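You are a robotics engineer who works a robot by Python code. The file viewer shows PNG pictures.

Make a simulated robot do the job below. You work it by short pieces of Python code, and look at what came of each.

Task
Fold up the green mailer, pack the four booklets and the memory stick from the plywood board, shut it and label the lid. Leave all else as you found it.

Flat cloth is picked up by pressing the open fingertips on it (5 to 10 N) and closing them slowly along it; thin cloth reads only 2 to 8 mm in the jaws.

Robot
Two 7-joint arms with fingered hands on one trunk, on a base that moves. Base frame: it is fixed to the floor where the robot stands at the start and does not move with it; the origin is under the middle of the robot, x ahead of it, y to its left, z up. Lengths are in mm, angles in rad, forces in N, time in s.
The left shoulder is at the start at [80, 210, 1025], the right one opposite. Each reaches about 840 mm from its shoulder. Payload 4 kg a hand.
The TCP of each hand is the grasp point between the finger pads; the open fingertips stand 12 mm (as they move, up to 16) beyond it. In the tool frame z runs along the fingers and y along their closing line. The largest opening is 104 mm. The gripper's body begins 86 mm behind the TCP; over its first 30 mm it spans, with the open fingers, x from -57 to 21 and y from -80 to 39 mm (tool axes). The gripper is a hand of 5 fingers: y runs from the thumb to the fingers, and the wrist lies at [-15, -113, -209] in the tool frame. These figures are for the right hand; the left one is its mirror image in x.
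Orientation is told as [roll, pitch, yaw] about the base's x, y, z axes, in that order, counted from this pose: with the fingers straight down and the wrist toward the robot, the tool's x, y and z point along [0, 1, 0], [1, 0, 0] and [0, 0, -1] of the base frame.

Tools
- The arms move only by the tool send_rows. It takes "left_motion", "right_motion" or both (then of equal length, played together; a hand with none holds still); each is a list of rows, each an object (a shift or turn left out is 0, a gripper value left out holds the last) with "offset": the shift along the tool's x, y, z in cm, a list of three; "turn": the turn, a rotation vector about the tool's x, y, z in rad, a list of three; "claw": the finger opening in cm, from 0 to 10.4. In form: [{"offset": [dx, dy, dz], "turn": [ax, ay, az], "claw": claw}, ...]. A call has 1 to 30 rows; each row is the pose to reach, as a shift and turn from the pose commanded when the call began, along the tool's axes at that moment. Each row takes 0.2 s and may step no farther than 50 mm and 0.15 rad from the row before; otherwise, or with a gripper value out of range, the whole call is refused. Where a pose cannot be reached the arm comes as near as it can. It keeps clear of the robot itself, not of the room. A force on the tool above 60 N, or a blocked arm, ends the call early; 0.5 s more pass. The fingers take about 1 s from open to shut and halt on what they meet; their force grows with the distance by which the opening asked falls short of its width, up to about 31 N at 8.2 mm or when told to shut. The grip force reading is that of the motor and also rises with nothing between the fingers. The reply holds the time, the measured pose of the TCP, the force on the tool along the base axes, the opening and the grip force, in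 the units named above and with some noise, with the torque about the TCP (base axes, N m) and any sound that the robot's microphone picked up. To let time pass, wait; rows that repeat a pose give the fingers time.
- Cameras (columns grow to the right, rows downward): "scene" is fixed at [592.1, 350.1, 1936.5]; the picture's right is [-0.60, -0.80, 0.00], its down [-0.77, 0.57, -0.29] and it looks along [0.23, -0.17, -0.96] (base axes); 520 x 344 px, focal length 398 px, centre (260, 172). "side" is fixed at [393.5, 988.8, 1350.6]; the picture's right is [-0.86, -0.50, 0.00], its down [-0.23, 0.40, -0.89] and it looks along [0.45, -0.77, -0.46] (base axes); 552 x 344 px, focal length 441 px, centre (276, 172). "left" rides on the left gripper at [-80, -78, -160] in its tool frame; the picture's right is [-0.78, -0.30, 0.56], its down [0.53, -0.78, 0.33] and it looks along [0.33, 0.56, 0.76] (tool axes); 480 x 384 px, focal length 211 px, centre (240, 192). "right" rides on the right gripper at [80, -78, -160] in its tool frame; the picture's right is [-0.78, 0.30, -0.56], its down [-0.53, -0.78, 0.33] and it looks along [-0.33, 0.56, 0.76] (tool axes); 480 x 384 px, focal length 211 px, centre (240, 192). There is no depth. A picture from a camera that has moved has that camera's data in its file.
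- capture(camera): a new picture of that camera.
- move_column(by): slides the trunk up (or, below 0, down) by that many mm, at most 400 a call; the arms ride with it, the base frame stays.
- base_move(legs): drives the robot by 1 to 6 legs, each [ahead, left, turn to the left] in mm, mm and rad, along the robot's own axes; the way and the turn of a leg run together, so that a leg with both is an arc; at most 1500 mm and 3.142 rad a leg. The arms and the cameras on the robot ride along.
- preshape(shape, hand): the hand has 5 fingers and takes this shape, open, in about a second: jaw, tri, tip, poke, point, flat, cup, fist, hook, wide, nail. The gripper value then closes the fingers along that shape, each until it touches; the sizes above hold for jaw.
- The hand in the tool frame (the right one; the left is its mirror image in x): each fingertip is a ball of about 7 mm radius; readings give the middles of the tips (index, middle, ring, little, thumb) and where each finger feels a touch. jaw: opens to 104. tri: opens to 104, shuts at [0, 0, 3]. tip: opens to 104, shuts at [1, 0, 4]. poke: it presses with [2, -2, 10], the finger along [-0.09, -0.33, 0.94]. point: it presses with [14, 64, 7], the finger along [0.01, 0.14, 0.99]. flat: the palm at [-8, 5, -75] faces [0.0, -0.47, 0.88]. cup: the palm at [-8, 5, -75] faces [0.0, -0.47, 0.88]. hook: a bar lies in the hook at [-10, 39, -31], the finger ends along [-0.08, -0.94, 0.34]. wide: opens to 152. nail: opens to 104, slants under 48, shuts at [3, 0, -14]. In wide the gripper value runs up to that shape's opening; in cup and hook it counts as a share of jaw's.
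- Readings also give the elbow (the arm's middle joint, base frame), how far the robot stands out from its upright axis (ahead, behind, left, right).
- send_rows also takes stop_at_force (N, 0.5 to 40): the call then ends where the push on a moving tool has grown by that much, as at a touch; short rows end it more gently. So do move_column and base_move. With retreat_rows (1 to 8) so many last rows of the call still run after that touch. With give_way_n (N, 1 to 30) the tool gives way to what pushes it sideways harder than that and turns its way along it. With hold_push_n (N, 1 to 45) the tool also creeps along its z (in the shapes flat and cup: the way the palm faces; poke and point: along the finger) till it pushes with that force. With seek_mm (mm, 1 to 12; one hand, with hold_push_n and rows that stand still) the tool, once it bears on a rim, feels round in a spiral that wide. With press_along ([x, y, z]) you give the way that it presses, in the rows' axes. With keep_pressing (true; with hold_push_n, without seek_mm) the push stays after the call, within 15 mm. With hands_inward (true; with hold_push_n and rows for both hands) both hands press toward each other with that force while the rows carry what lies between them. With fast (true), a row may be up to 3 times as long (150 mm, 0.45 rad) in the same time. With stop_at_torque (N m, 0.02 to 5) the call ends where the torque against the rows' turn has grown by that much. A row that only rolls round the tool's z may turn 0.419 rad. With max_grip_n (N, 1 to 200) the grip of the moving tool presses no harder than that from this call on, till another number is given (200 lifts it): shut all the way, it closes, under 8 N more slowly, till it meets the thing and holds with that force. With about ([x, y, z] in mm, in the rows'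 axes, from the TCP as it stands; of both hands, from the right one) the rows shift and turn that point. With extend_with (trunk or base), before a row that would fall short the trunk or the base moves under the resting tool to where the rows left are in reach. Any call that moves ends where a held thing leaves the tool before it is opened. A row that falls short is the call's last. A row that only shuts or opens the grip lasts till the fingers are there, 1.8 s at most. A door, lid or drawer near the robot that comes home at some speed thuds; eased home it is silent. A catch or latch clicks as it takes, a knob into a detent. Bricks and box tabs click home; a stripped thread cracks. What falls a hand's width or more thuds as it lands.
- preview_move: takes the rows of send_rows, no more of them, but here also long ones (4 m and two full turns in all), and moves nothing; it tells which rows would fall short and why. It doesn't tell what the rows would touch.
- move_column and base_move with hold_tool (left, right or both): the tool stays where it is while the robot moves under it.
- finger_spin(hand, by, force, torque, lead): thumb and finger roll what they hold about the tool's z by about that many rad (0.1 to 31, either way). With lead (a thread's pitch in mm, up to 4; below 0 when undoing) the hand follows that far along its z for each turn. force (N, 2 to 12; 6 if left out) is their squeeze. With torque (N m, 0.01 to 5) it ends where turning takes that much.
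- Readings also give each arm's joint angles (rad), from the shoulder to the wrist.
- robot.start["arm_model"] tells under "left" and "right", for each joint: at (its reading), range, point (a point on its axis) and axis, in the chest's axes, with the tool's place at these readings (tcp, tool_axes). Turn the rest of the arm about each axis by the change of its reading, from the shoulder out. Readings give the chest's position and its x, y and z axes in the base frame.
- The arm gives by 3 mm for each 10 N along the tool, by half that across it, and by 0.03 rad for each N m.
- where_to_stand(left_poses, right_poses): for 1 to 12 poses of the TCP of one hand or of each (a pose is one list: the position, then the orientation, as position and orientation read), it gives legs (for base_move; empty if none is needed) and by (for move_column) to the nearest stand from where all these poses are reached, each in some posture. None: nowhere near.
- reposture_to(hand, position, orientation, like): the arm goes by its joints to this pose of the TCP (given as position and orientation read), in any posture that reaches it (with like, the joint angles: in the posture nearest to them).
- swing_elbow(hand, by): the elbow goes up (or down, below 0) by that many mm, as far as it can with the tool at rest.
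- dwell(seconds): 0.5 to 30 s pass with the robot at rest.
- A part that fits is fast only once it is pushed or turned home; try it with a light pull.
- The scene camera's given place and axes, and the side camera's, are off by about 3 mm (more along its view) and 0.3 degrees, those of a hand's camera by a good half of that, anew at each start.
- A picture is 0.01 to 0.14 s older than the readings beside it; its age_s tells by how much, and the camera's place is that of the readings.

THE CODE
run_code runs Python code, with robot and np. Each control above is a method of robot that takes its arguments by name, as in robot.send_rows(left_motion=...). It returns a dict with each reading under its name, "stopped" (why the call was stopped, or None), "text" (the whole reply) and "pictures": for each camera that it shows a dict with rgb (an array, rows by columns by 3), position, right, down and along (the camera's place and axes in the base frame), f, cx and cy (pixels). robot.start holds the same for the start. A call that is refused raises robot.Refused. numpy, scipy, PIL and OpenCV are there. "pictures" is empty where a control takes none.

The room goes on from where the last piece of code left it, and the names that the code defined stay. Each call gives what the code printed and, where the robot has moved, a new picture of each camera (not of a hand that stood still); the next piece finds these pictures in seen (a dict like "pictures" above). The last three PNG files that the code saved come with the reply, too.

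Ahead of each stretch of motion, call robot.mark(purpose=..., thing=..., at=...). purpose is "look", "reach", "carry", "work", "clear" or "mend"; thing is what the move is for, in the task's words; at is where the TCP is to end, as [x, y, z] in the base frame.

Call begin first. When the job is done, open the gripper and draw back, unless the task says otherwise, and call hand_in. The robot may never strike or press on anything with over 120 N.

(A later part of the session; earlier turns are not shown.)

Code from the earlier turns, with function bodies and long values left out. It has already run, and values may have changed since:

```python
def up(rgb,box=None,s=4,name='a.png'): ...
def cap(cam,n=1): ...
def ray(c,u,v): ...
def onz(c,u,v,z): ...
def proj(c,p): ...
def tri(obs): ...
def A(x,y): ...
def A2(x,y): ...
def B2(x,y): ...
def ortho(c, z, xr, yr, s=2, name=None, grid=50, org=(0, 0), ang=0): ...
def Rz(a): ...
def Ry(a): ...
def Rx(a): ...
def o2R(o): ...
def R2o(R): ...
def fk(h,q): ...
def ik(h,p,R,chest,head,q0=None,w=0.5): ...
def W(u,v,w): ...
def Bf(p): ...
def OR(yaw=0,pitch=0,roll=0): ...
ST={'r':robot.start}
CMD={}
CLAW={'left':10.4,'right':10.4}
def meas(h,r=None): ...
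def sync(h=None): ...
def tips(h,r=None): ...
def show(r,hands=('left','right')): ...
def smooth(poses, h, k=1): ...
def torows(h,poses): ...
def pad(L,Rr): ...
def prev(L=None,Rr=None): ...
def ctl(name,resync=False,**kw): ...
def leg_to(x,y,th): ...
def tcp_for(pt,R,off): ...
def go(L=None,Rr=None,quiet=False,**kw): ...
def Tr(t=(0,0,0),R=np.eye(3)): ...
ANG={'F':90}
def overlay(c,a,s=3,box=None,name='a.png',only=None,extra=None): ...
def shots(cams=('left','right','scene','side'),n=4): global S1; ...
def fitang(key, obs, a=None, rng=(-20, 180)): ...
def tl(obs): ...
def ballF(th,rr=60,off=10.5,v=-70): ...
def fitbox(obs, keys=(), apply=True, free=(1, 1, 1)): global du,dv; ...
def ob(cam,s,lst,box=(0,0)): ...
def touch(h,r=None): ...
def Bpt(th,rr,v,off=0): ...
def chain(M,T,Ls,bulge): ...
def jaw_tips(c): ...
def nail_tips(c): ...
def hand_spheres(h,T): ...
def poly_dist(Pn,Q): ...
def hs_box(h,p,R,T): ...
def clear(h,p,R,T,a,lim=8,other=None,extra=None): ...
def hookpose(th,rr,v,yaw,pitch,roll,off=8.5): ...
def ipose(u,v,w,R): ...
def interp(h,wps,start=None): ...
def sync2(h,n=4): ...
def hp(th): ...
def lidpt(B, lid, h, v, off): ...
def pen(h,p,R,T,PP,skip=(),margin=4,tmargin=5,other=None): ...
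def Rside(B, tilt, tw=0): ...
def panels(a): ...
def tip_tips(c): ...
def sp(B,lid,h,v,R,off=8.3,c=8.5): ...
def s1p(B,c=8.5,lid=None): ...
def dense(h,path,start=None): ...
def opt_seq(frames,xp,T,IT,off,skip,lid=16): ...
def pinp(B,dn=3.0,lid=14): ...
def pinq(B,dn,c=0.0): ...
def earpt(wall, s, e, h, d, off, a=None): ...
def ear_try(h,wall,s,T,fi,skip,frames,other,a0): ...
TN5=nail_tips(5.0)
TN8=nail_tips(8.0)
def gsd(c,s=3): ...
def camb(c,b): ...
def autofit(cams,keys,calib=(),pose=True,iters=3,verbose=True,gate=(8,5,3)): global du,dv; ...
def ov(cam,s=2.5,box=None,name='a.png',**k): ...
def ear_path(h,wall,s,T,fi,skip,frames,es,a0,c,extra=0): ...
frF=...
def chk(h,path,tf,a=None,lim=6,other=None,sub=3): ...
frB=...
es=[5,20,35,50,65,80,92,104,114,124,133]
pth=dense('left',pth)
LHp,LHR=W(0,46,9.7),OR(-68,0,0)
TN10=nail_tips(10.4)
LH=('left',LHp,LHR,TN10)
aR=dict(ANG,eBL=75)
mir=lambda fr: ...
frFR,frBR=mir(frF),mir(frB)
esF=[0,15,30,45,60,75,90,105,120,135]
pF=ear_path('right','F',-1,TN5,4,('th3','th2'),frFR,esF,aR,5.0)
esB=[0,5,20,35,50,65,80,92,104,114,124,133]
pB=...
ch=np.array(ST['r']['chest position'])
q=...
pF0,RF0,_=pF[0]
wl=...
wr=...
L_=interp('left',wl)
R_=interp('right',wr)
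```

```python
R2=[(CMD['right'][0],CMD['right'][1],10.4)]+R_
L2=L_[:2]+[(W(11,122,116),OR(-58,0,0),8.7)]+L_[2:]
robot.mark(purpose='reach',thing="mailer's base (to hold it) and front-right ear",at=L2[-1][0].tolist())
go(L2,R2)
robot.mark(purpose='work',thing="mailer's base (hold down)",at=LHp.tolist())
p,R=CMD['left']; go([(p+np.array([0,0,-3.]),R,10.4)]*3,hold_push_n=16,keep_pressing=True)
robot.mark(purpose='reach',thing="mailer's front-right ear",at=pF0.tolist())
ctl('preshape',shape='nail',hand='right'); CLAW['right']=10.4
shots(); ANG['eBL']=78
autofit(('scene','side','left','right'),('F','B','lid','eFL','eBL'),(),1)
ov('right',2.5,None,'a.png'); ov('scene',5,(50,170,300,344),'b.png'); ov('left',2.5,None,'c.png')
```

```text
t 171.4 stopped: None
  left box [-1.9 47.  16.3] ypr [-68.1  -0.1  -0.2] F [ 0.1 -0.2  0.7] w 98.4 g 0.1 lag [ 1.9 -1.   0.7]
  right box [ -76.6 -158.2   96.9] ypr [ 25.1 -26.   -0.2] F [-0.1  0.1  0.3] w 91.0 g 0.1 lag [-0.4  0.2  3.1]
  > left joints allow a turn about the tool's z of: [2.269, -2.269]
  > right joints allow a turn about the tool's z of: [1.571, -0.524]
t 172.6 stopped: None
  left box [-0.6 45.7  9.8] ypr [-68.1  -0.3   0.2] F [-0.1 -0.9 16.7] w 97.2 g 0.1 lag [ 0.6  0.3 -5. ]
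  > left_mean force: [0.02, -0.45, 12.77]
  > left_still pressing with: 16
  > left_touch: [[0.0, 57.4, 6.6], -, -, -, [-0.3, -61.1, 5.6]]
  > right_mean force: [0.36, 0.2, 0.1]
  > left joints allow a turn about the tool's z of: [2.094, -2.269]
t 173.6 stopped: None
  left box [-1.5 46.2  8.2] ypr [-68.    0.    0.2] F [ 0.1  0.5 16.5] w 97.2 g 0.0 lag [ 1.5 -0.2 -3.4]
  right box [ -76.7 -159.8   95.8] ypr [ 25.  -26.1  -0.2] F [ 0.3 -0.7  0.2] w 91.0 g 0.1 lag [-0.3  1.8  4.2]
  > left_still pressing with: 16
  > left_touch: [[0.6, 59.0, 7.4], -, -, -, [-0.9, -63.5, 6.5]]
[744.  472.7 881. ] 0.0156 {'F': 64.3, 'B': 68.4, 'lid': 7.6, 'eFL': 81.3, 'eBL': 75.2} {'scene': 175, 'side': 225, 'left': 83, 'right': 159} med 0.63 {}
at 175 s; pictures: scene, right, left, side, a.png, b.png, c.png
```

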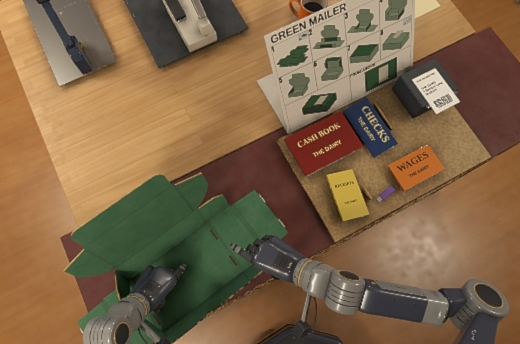

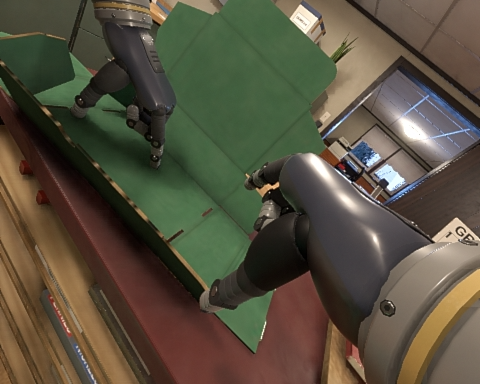

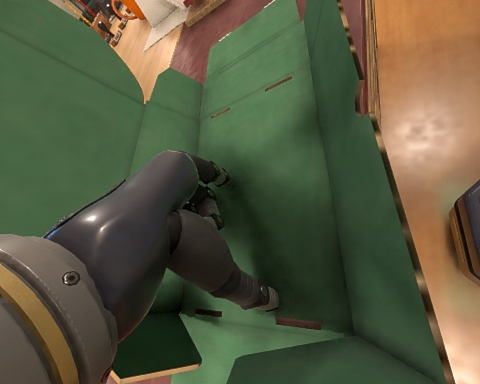

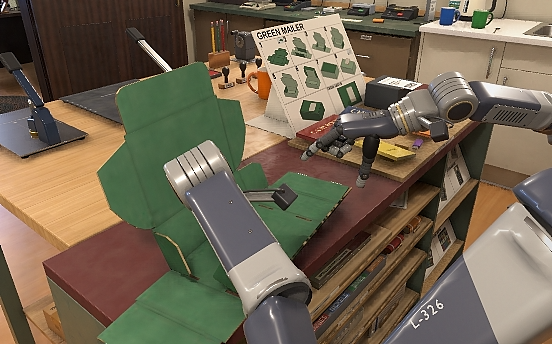

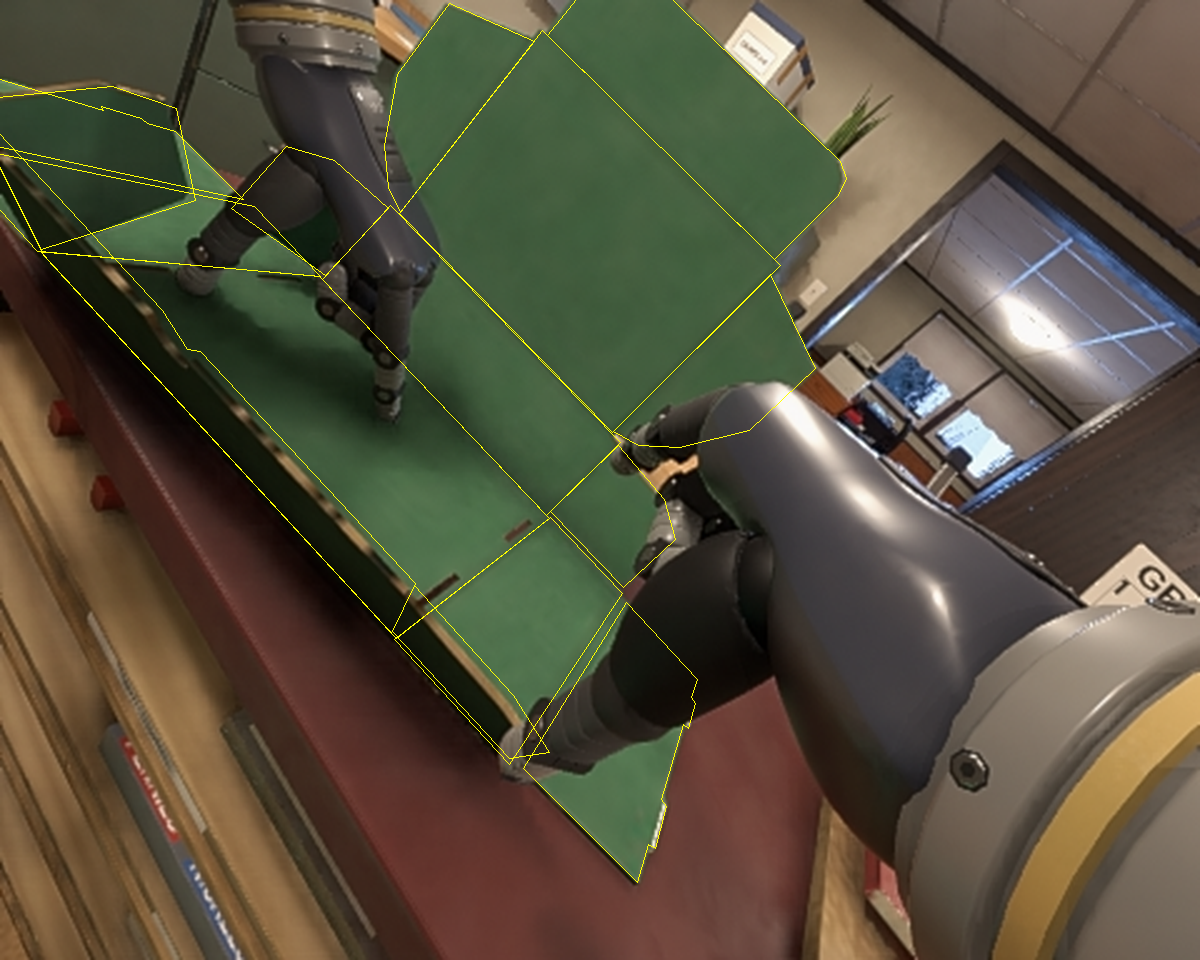

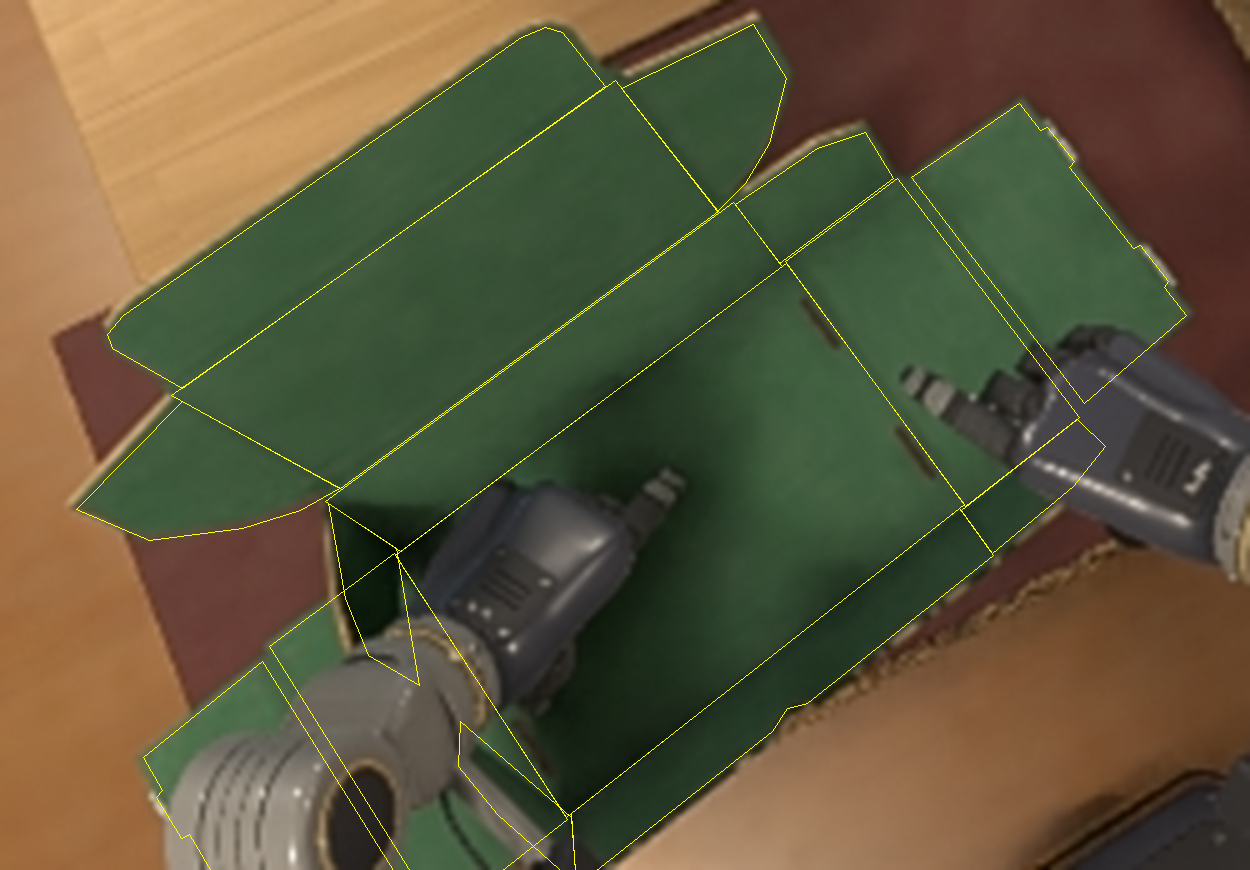

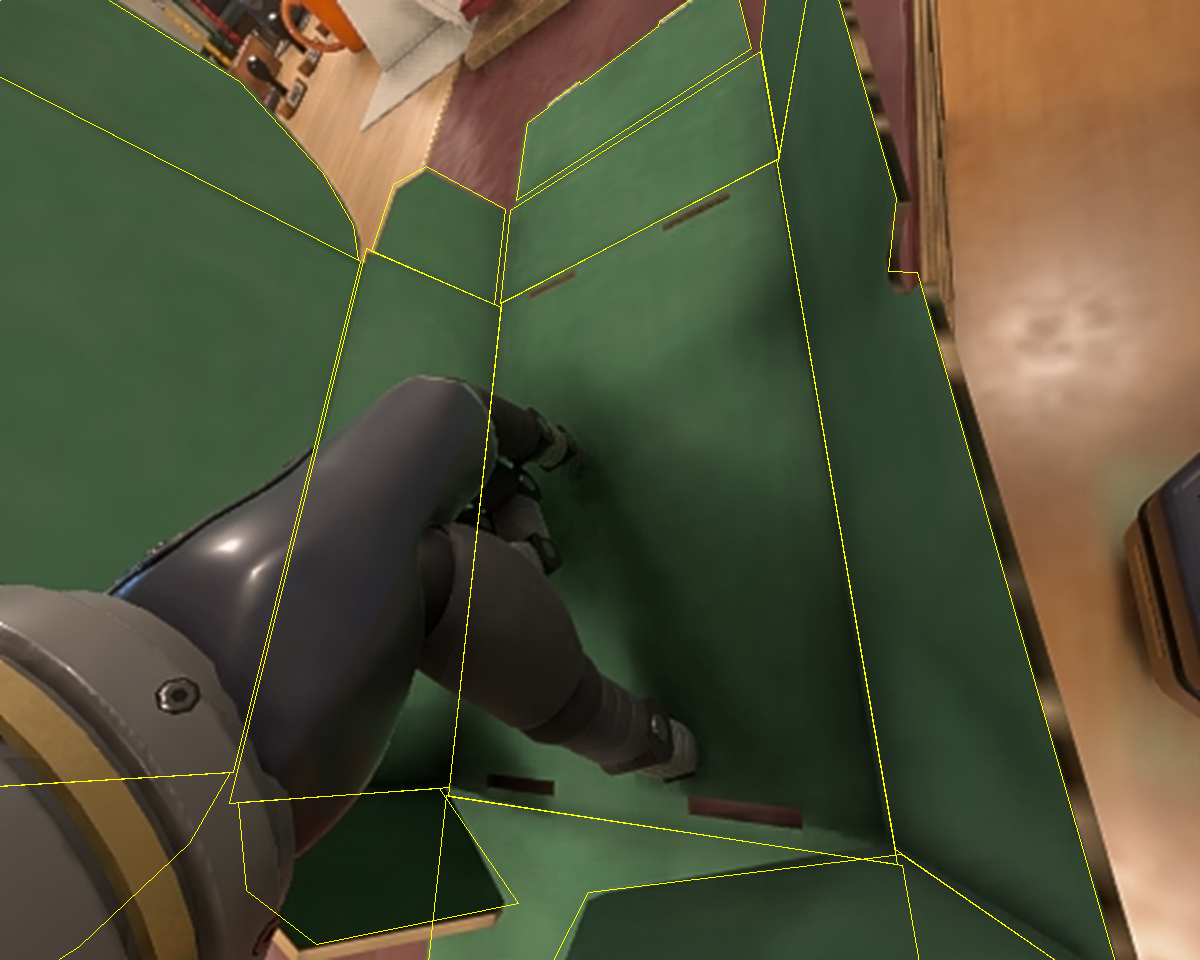

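```python
LH=('left',)+meas('left')+(TN10,)
esF=[0,15,30,45,60,75,90,104,116,127,135]
pF=[]
for e in esF:
    Fv=np.interp(e,[0,40,80,110,135],[64.5,70,70,66,63])
    pF+=ear_path('right','F',-1,TN5,4,('th3','th2'),frFR,[e],dict(ANG,F=Fv),5.0)
pF0,RF0,_=pF[0]
app=[(pF0+W(-9,-4,42)-W(0,0,0),RF0,8.0),(pF0+W(-11,-3,26)-W(0,0,0),RF0,6.0),(pF0+W(-10,-2,10)-W(0,0,0),RF0,5.0),(pF0+W(-5,0,3)-W(0,0,0),RF0,5.0)]
print(chk('right',app,nail_tips,ANG,8,LH))
path=dense('right',app+pF); print(len(path))
robot.mark(purpose='work',thing="mailer's front-right ear",at=path[-1][0].tolist())
go(None,path)
shots(); ANG['eFR']=135
ov('right',2.5,None,'a.png'); ov('scene',5,(50,170,300,344),'b.png'); ov('left',2.5,None,'c.png')
```

```text
{'th3/eFR': (3, 2)}
15
t 179.0 stopped: None
  right box [-50.8 -56.3  62. ] ypr [ 75.  -28.1  -0.4] F [0.4 0.3 0.8] w 49.9 g 0.0 lag [-1.   0.5  4.3]
  > left_still pressing with: 16
  > left_touch: [[-0.4, 57.2, 7.2], -, -, -, [-2.4, -63.2, 6.9]]
  > right_touch: [-, -, -, -, [6.2, -29.0, -4.5]]
  > right joints allow a turn about the tool's z of: [3.491, -2.967]
at 180 s; pictures: scene, right, left, side, a.png, b.png, c.png
```

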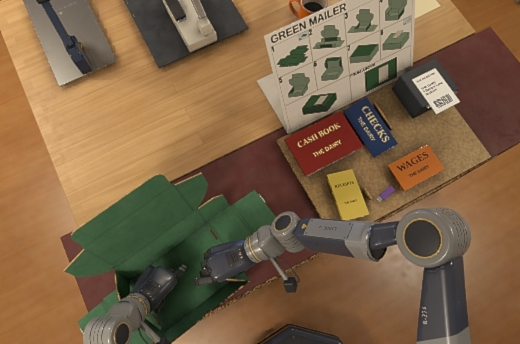

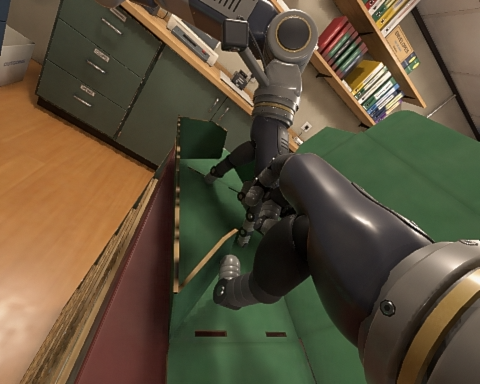

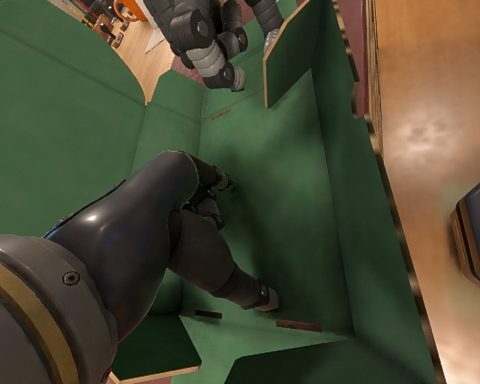

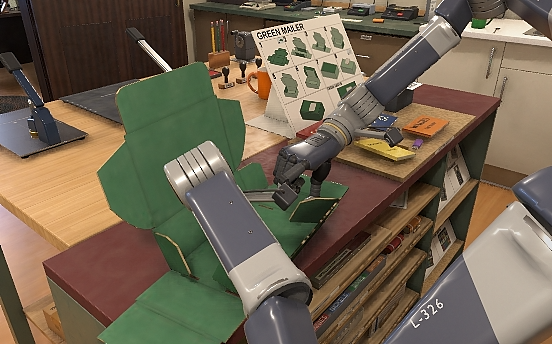

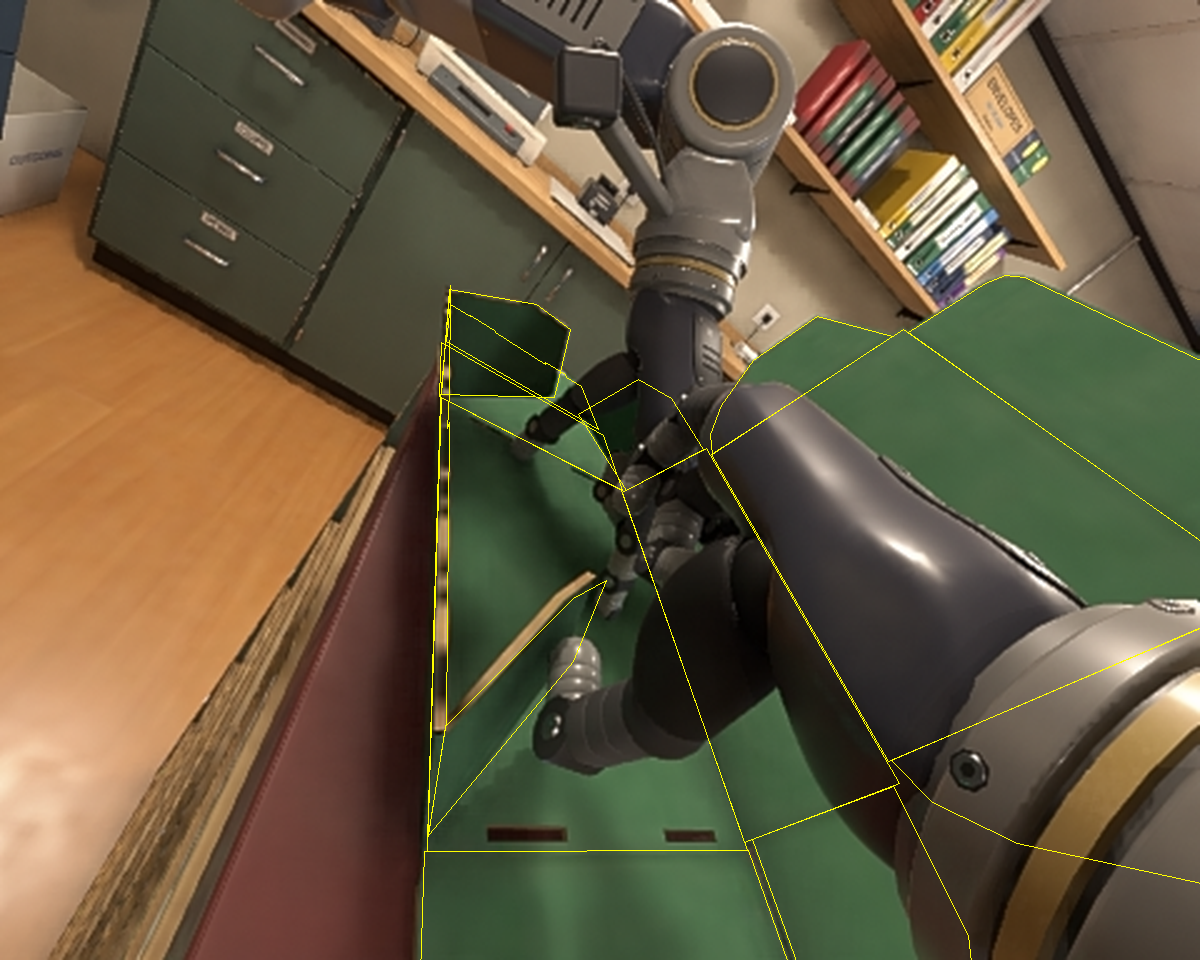

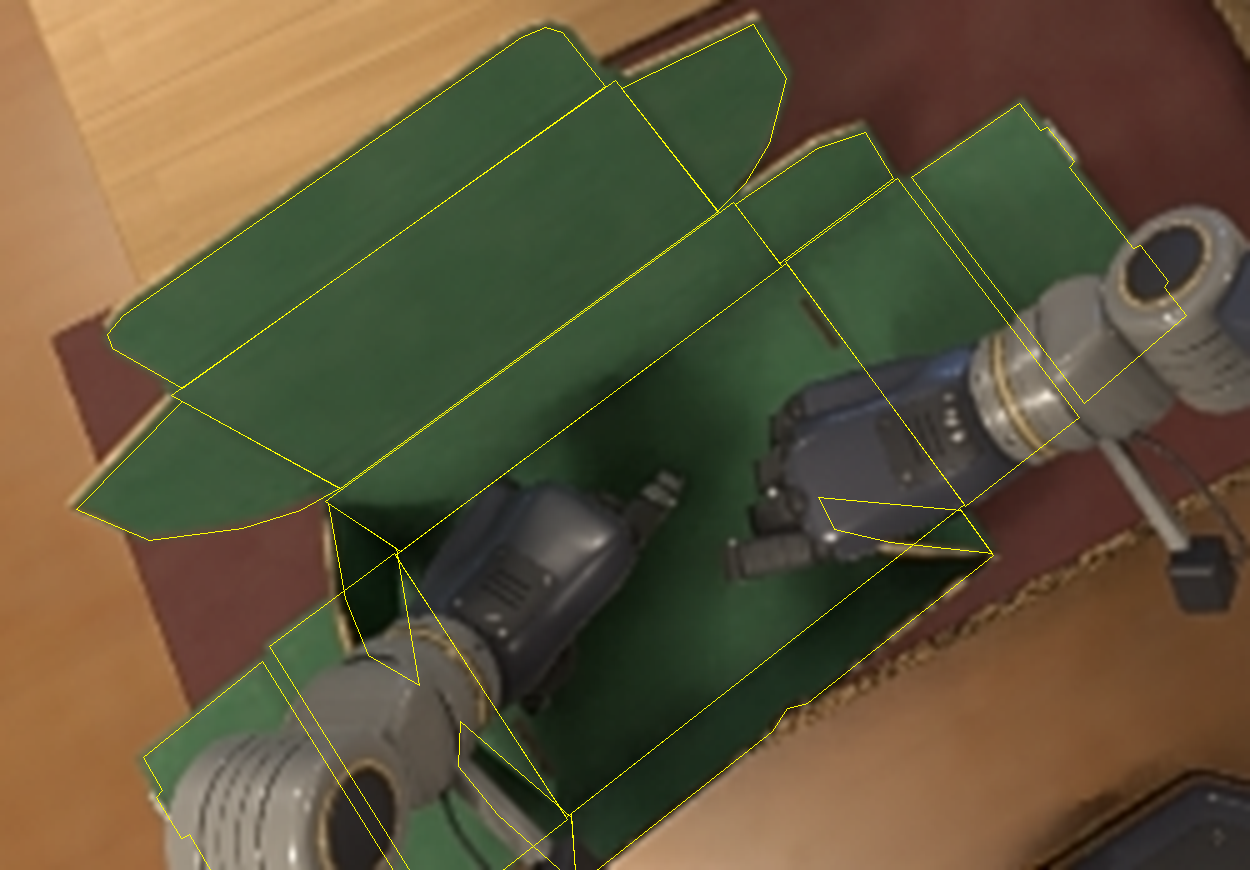

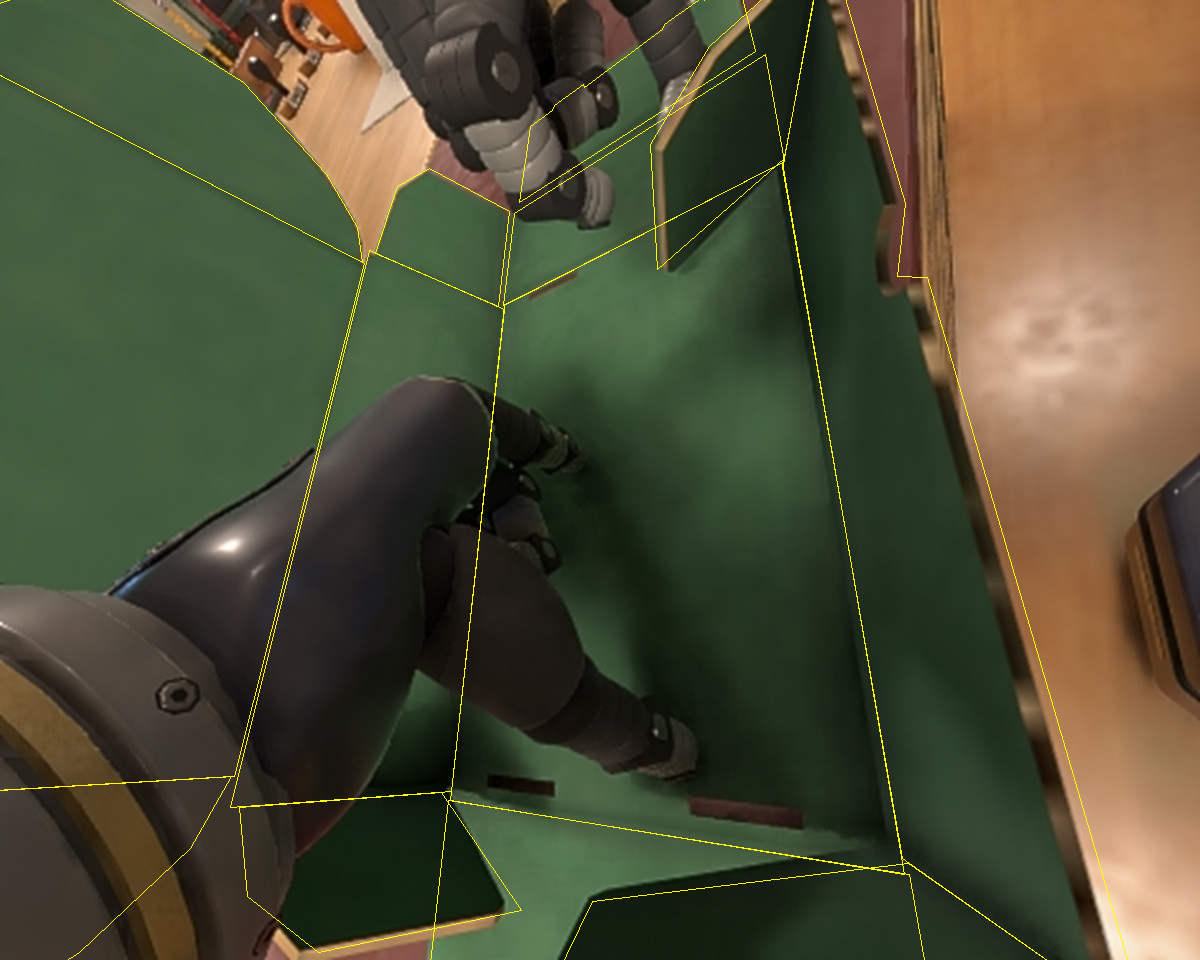

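```python
pB=[]
esB=[5,20,35,50,65,80,92,104,115,126,136]
for e in esB:
    Bv=np.interp(e,[0,40,80,110,136],[69,76,76,72,68])
    pB+=ear_path('right','B',-1,TN8,0,('idx3','idx2'),frBR,[e],dict(ANG,B=Bv),8.0)
wp=[(W(-44,-66,88),OR(72,-25,0),5.2,1),(W(-30,-100,116),OR(65,-19,5),6,1),(W(-8,-138,126),OR(58,-13,10),7,1),(W(15,-175,118),OR(53,-8,14),8,1),(W(38,-210,104),OR(47,-3,18),8,1),(W(60,-230,86),OR(42,1,22),8,1),(W(75,-226,64),OR(36,5,26),8,1),(W(72,-205,54),OR(31,9,29),8,1)]
app=interp('right',wp); print(len(app),chk('right',app,nail_tips,dict(ANG,eFR=78),10,LH))
path=app+dense('right',pB,app[-1][:2]); print(len(path))
r=prev(None,path)
if 'every row' in r['text']:
    robot.mark(purpose='reach',thing="mailer's back-right ear",at=app[-1][0].tolist())
    go(None,app)
    shots(('right','scene')); ANG['eFR']=78
    ov('right',2.5,None,'a.png'); ov('scene',5,(50,170,300,344),'b.png')
```

```text
12 {'th2/eFR': (-4, 0), 'th3/eFR': (1, 1), 'th1/eFR': (2, 0), 'idx3/eBR': (3, 11)}
23
every row is in reach
right fingertips at the last pose, as now bent (base frame): [[791.0, 371.0, 952.0], [779.0, 336.0, 986.0], [790.0, 325.0, 994.0], [799.0, 318.0, 1001.0], [754.0, 318.0, 952.0]]
t 186.0 stopped: None
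  right box [  73.9 -205.6   49.8] ypr [30.9  8.8 29. ] F [-0.8 -0.7 -0.3] w 78.3 g 0.0 lag [-1.9  0.6  4.2]
  > left_still pressing with: 16
  > left_touch: [[-0.3, 57.6, 7.5], -, -, -, [-3.1, -65.0, 6.5]]
  > right joints allow a turn about the tool's z of: [0.349, -0.175]
at 187 s; pictures: scene, right, side, a.png, b.png
```

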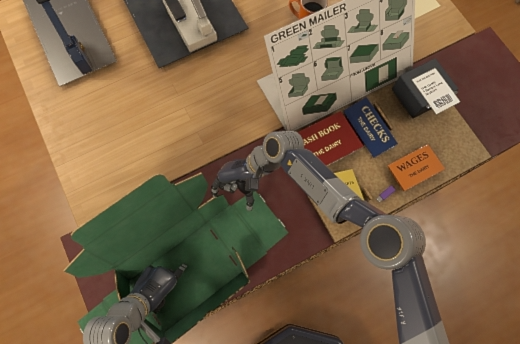

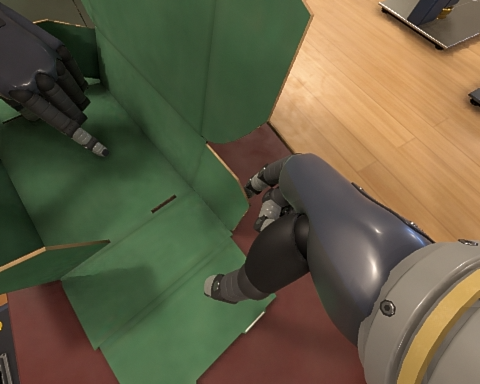

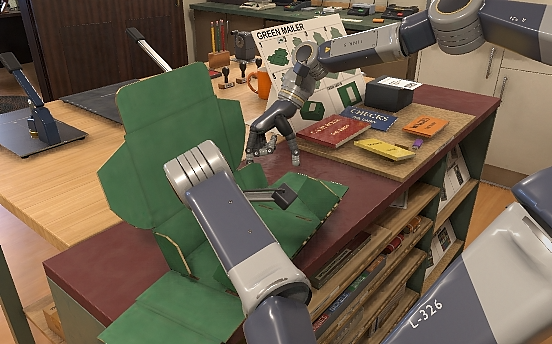

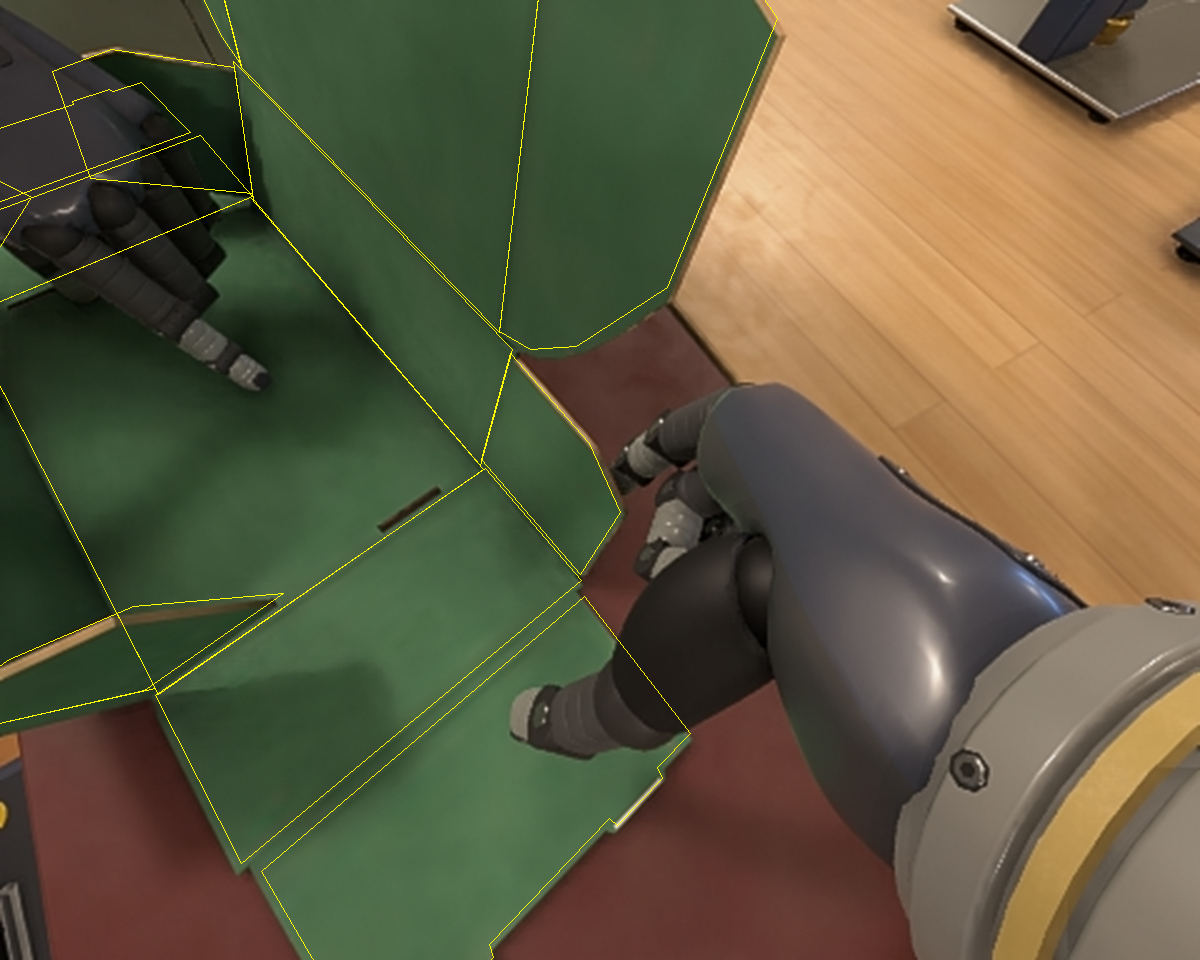

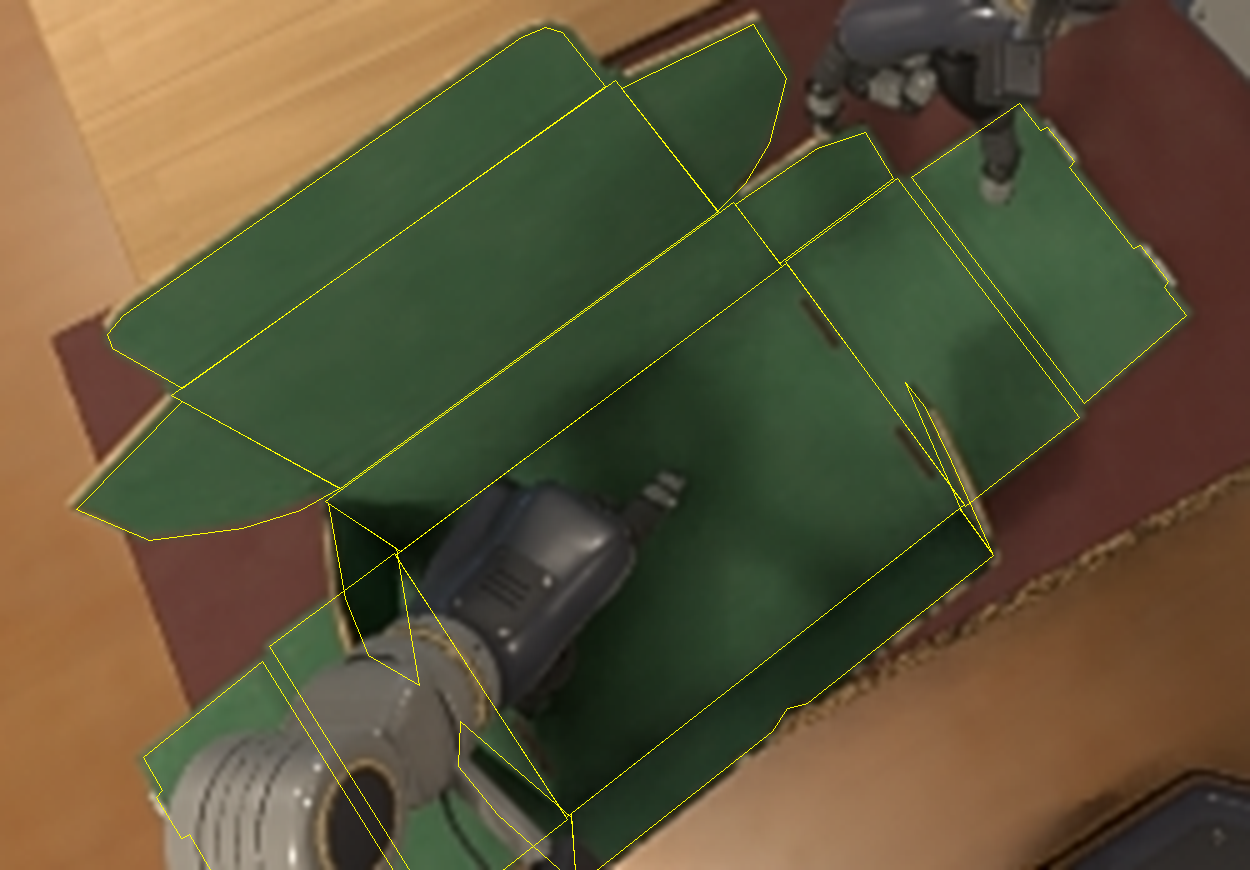

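```python
path=dense('right',pB)
robot.mark(purpose='work',thing="mailer's back-right ear",at=path[-1][0].tolist())
go(None,path)
shots(); ANG['eFR']=77; ANG['eBR']=135
ov('right',2.5,None,'a.png'); ov('scene',5,(50,170,300,344),'b.png'); ov('left',2.5,None,'c.png')
```

```text
t 189.3 stopped: None
  right box [  28.2 -127.6   56.3] ypr [54.7 -0.1 -0.3] F [-0.1 -0.9  0.5] w 77.7 g 0.1 lag [-1.6 -0.2  5.3]
  > left_still pressing with: 16
  > left_touch: [[-0.7, 61.1, 6.5], -, -, -, [-2.9, -65.1, 6.8]]
  > right_touch: [[-4.1, 53.8, 1.7], -, -, -, -]
  > right joints allow a turn about the tool's z of: [0.349, -1.047]
at 190 s; pictures: scene, right, side, a.png, b.png, c.png
```

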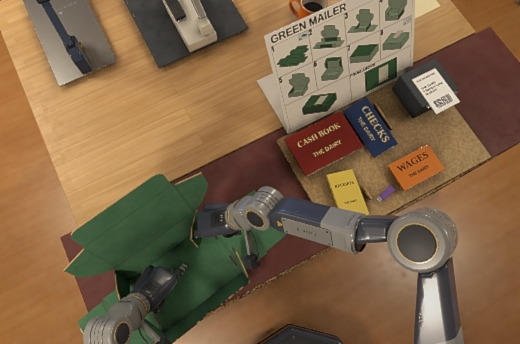

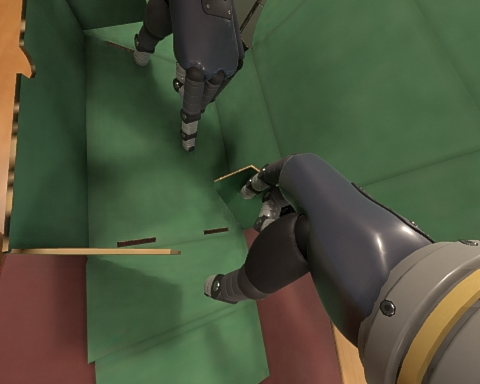

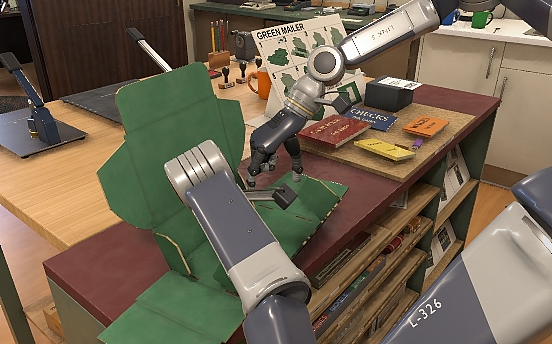

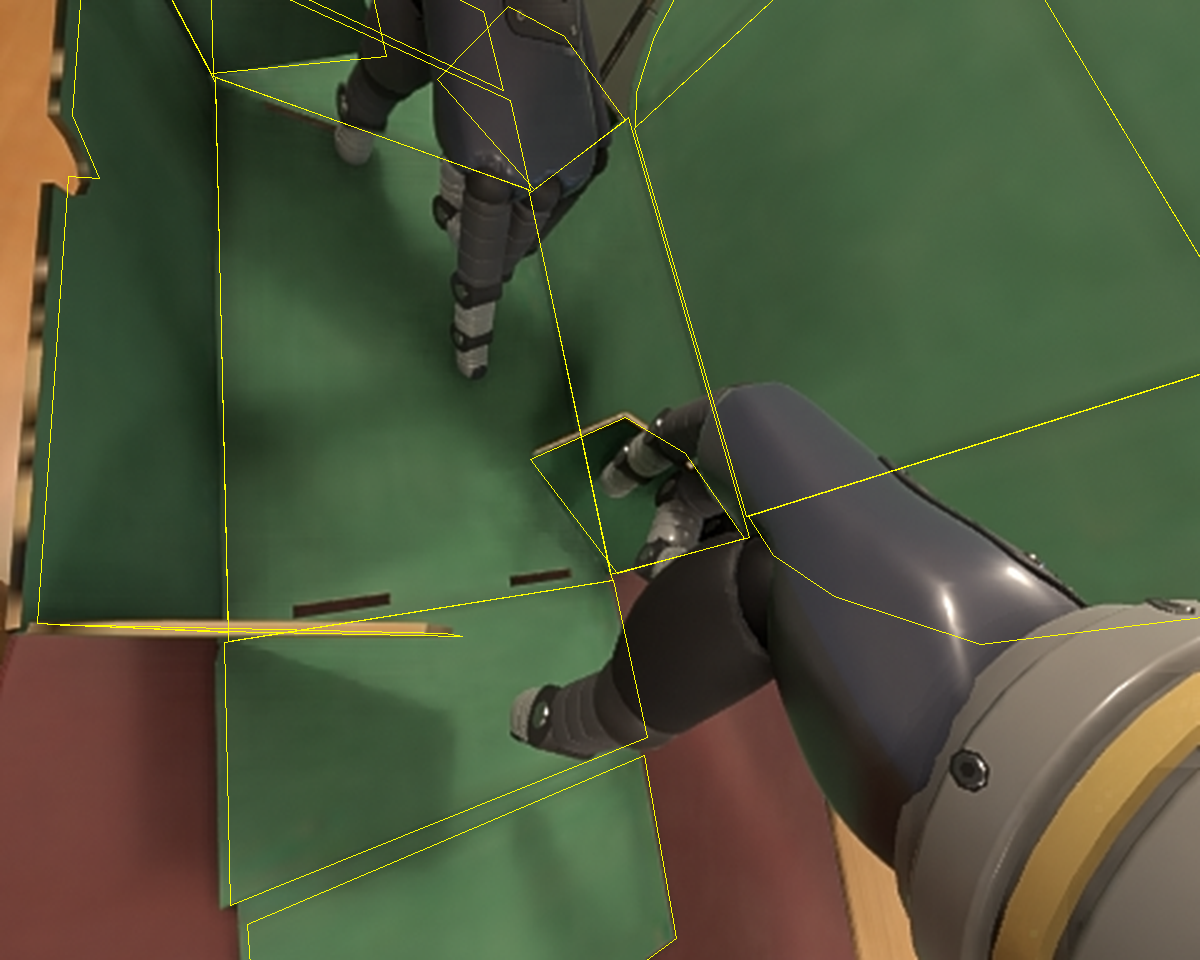

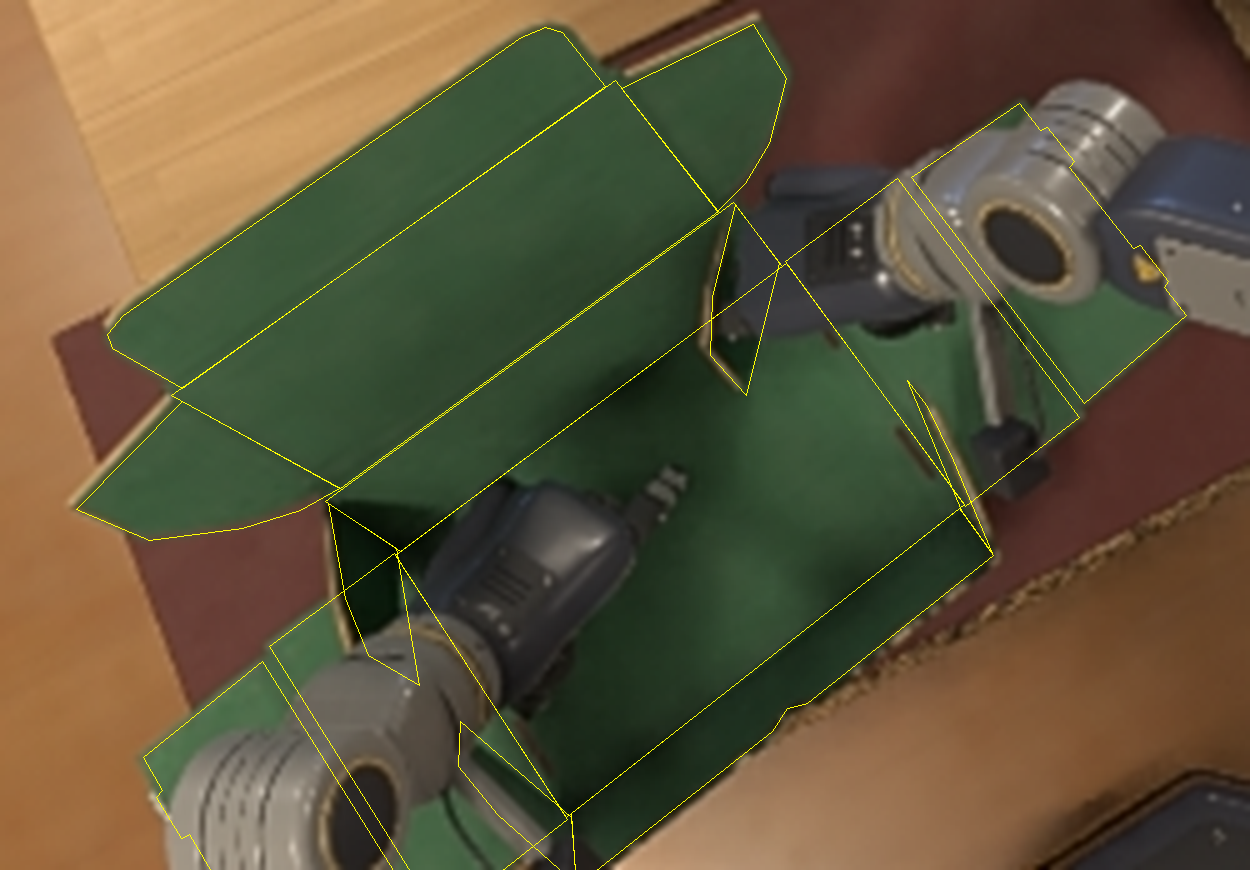

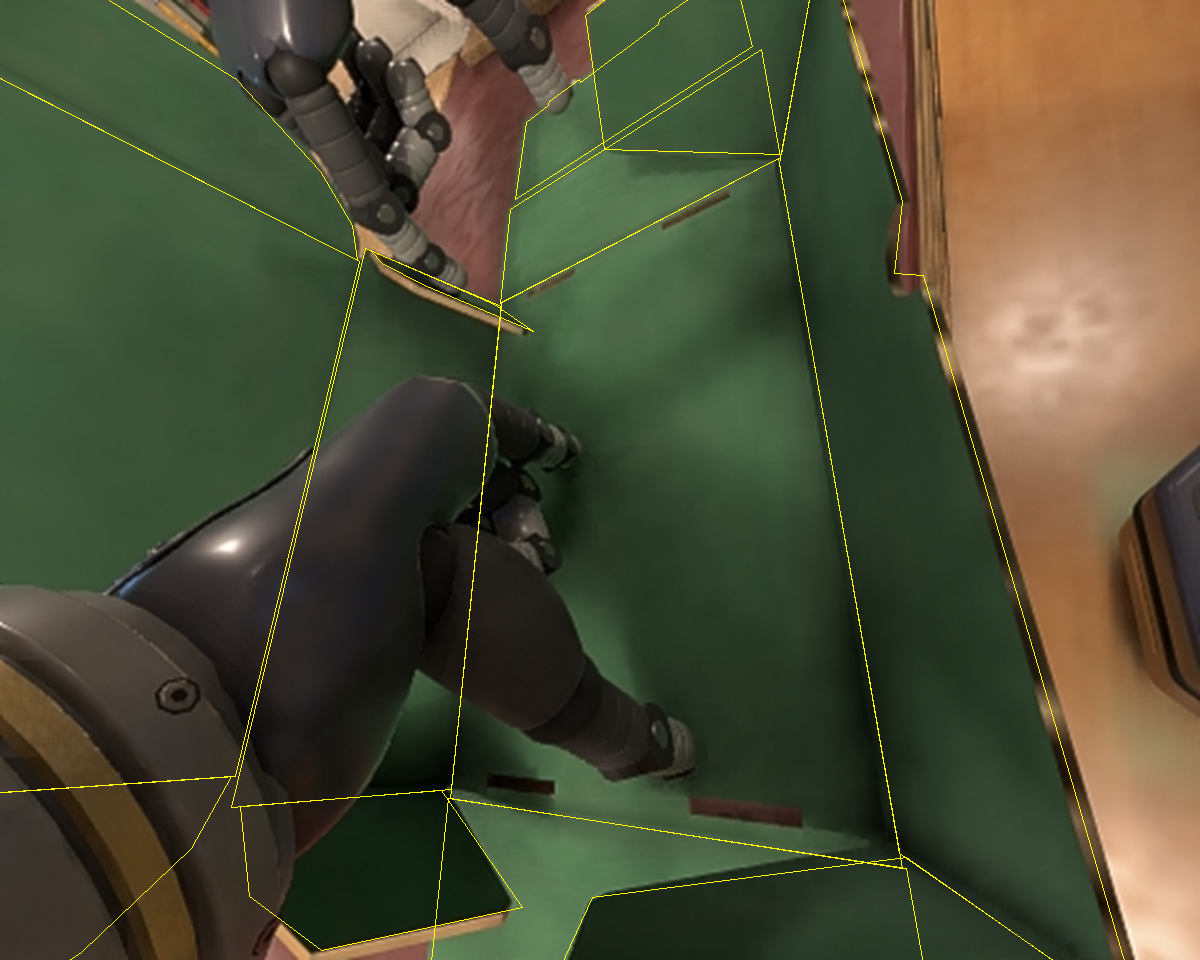

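```python
NT=np.array([-3.6,-27.7,-5.3]); RN=OR(92,-5,0)
pN=tcp_for(W(0,-280,9),RN,NT); print(Bf(pN),Bf(pN+RN@TN5[0]),Bf(pN+RN@TN5[4]))
wp=[(W(24,-152,60),OR(60,-1,0),7.5,1),(W(17,-182,55),OR(68,-2,0),6.6,1),(W(9,-210,44),OR(76,-3,0),5.8,1),(W(2,-236,28),OR(84,-4,0),5.0,1),(pN+[0,0,5],RN,5.0,1),(pN,RN,5.0,1)]
path=interp('right',wp); ANG['eBR']=76
print(chk('right',path,nail_tips,ANG,8,LH))
r=prev(None,path)
if 'every row' in r['text']:
    robot.mark(purpose='reach',thing="mailer's right side wall",at=pN.tolist())
    go(None,path)
    shots()
    autofit(('scene','side','right'),('F','B','lid','eFR','eBR'),(),1)
    p,R=meas('right'); print(Bf(p+R@NT))
    ov('right',2.5,None,'a.png',extra=[p+R@NT]); ov('scene',5,(50,170,330,344),'b.png'); ov('left',2.5,None,'c.png')
```

```text
[  -4.6 -252.1    6.1] [  -6.6 -222.    22.5] [  -4.4 -285.9   17.7]
{'idx3/eBR': (-8, 1), 'idx2/eBR': (-5, 1), 'mid2/eBR': (5, 0), 'mid3/eBR': (5, 0), 'mid1/eBR': (6, 0), 'ring1/eBR': (7, 0), 'ring2/eBR': (7, 0), 'idx1/eBR': (8, 2)}
every row is in reach
right fingertips at the last pose, as now bent (base frame): [[742.0, 266.0, 883.0], [754.0, 212.0, 930.0], [770.0, 209.0, 938.0], [781.0, 208.0, 944.0], [747.0, 172.0, 876.0]]
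t 194.2 stopped: None
  right box [  -4.2 -254.2   -1.2] ypr [91.9 -5.1 -0. ] F [-0.7  0.1  0.7] w 49.8 g 0.0 lag [-0.4  2.1  7.3]
  > left_still pressing with: 16
  > left_touch: [[-0.4, 60.7, 6.2], -, -, -, [-2.4, -66.4, 7.7]]
  > right joints allow a turn about the tool's z of: [1.222, -0.524]
[743.6 472.  881. ] 0.0147 {'F': 64.3, 'B': 66.7, 'lid': 8.6, 'eFR': 93.0, 'eBR': 78.9} {'scene': 190, 'side': 206, 'right': 117} med 0.57 {}
[   1.  -281.5    1.6]
at 195 s; pictures: scene, right, side, a.png, b.png, c.png
```

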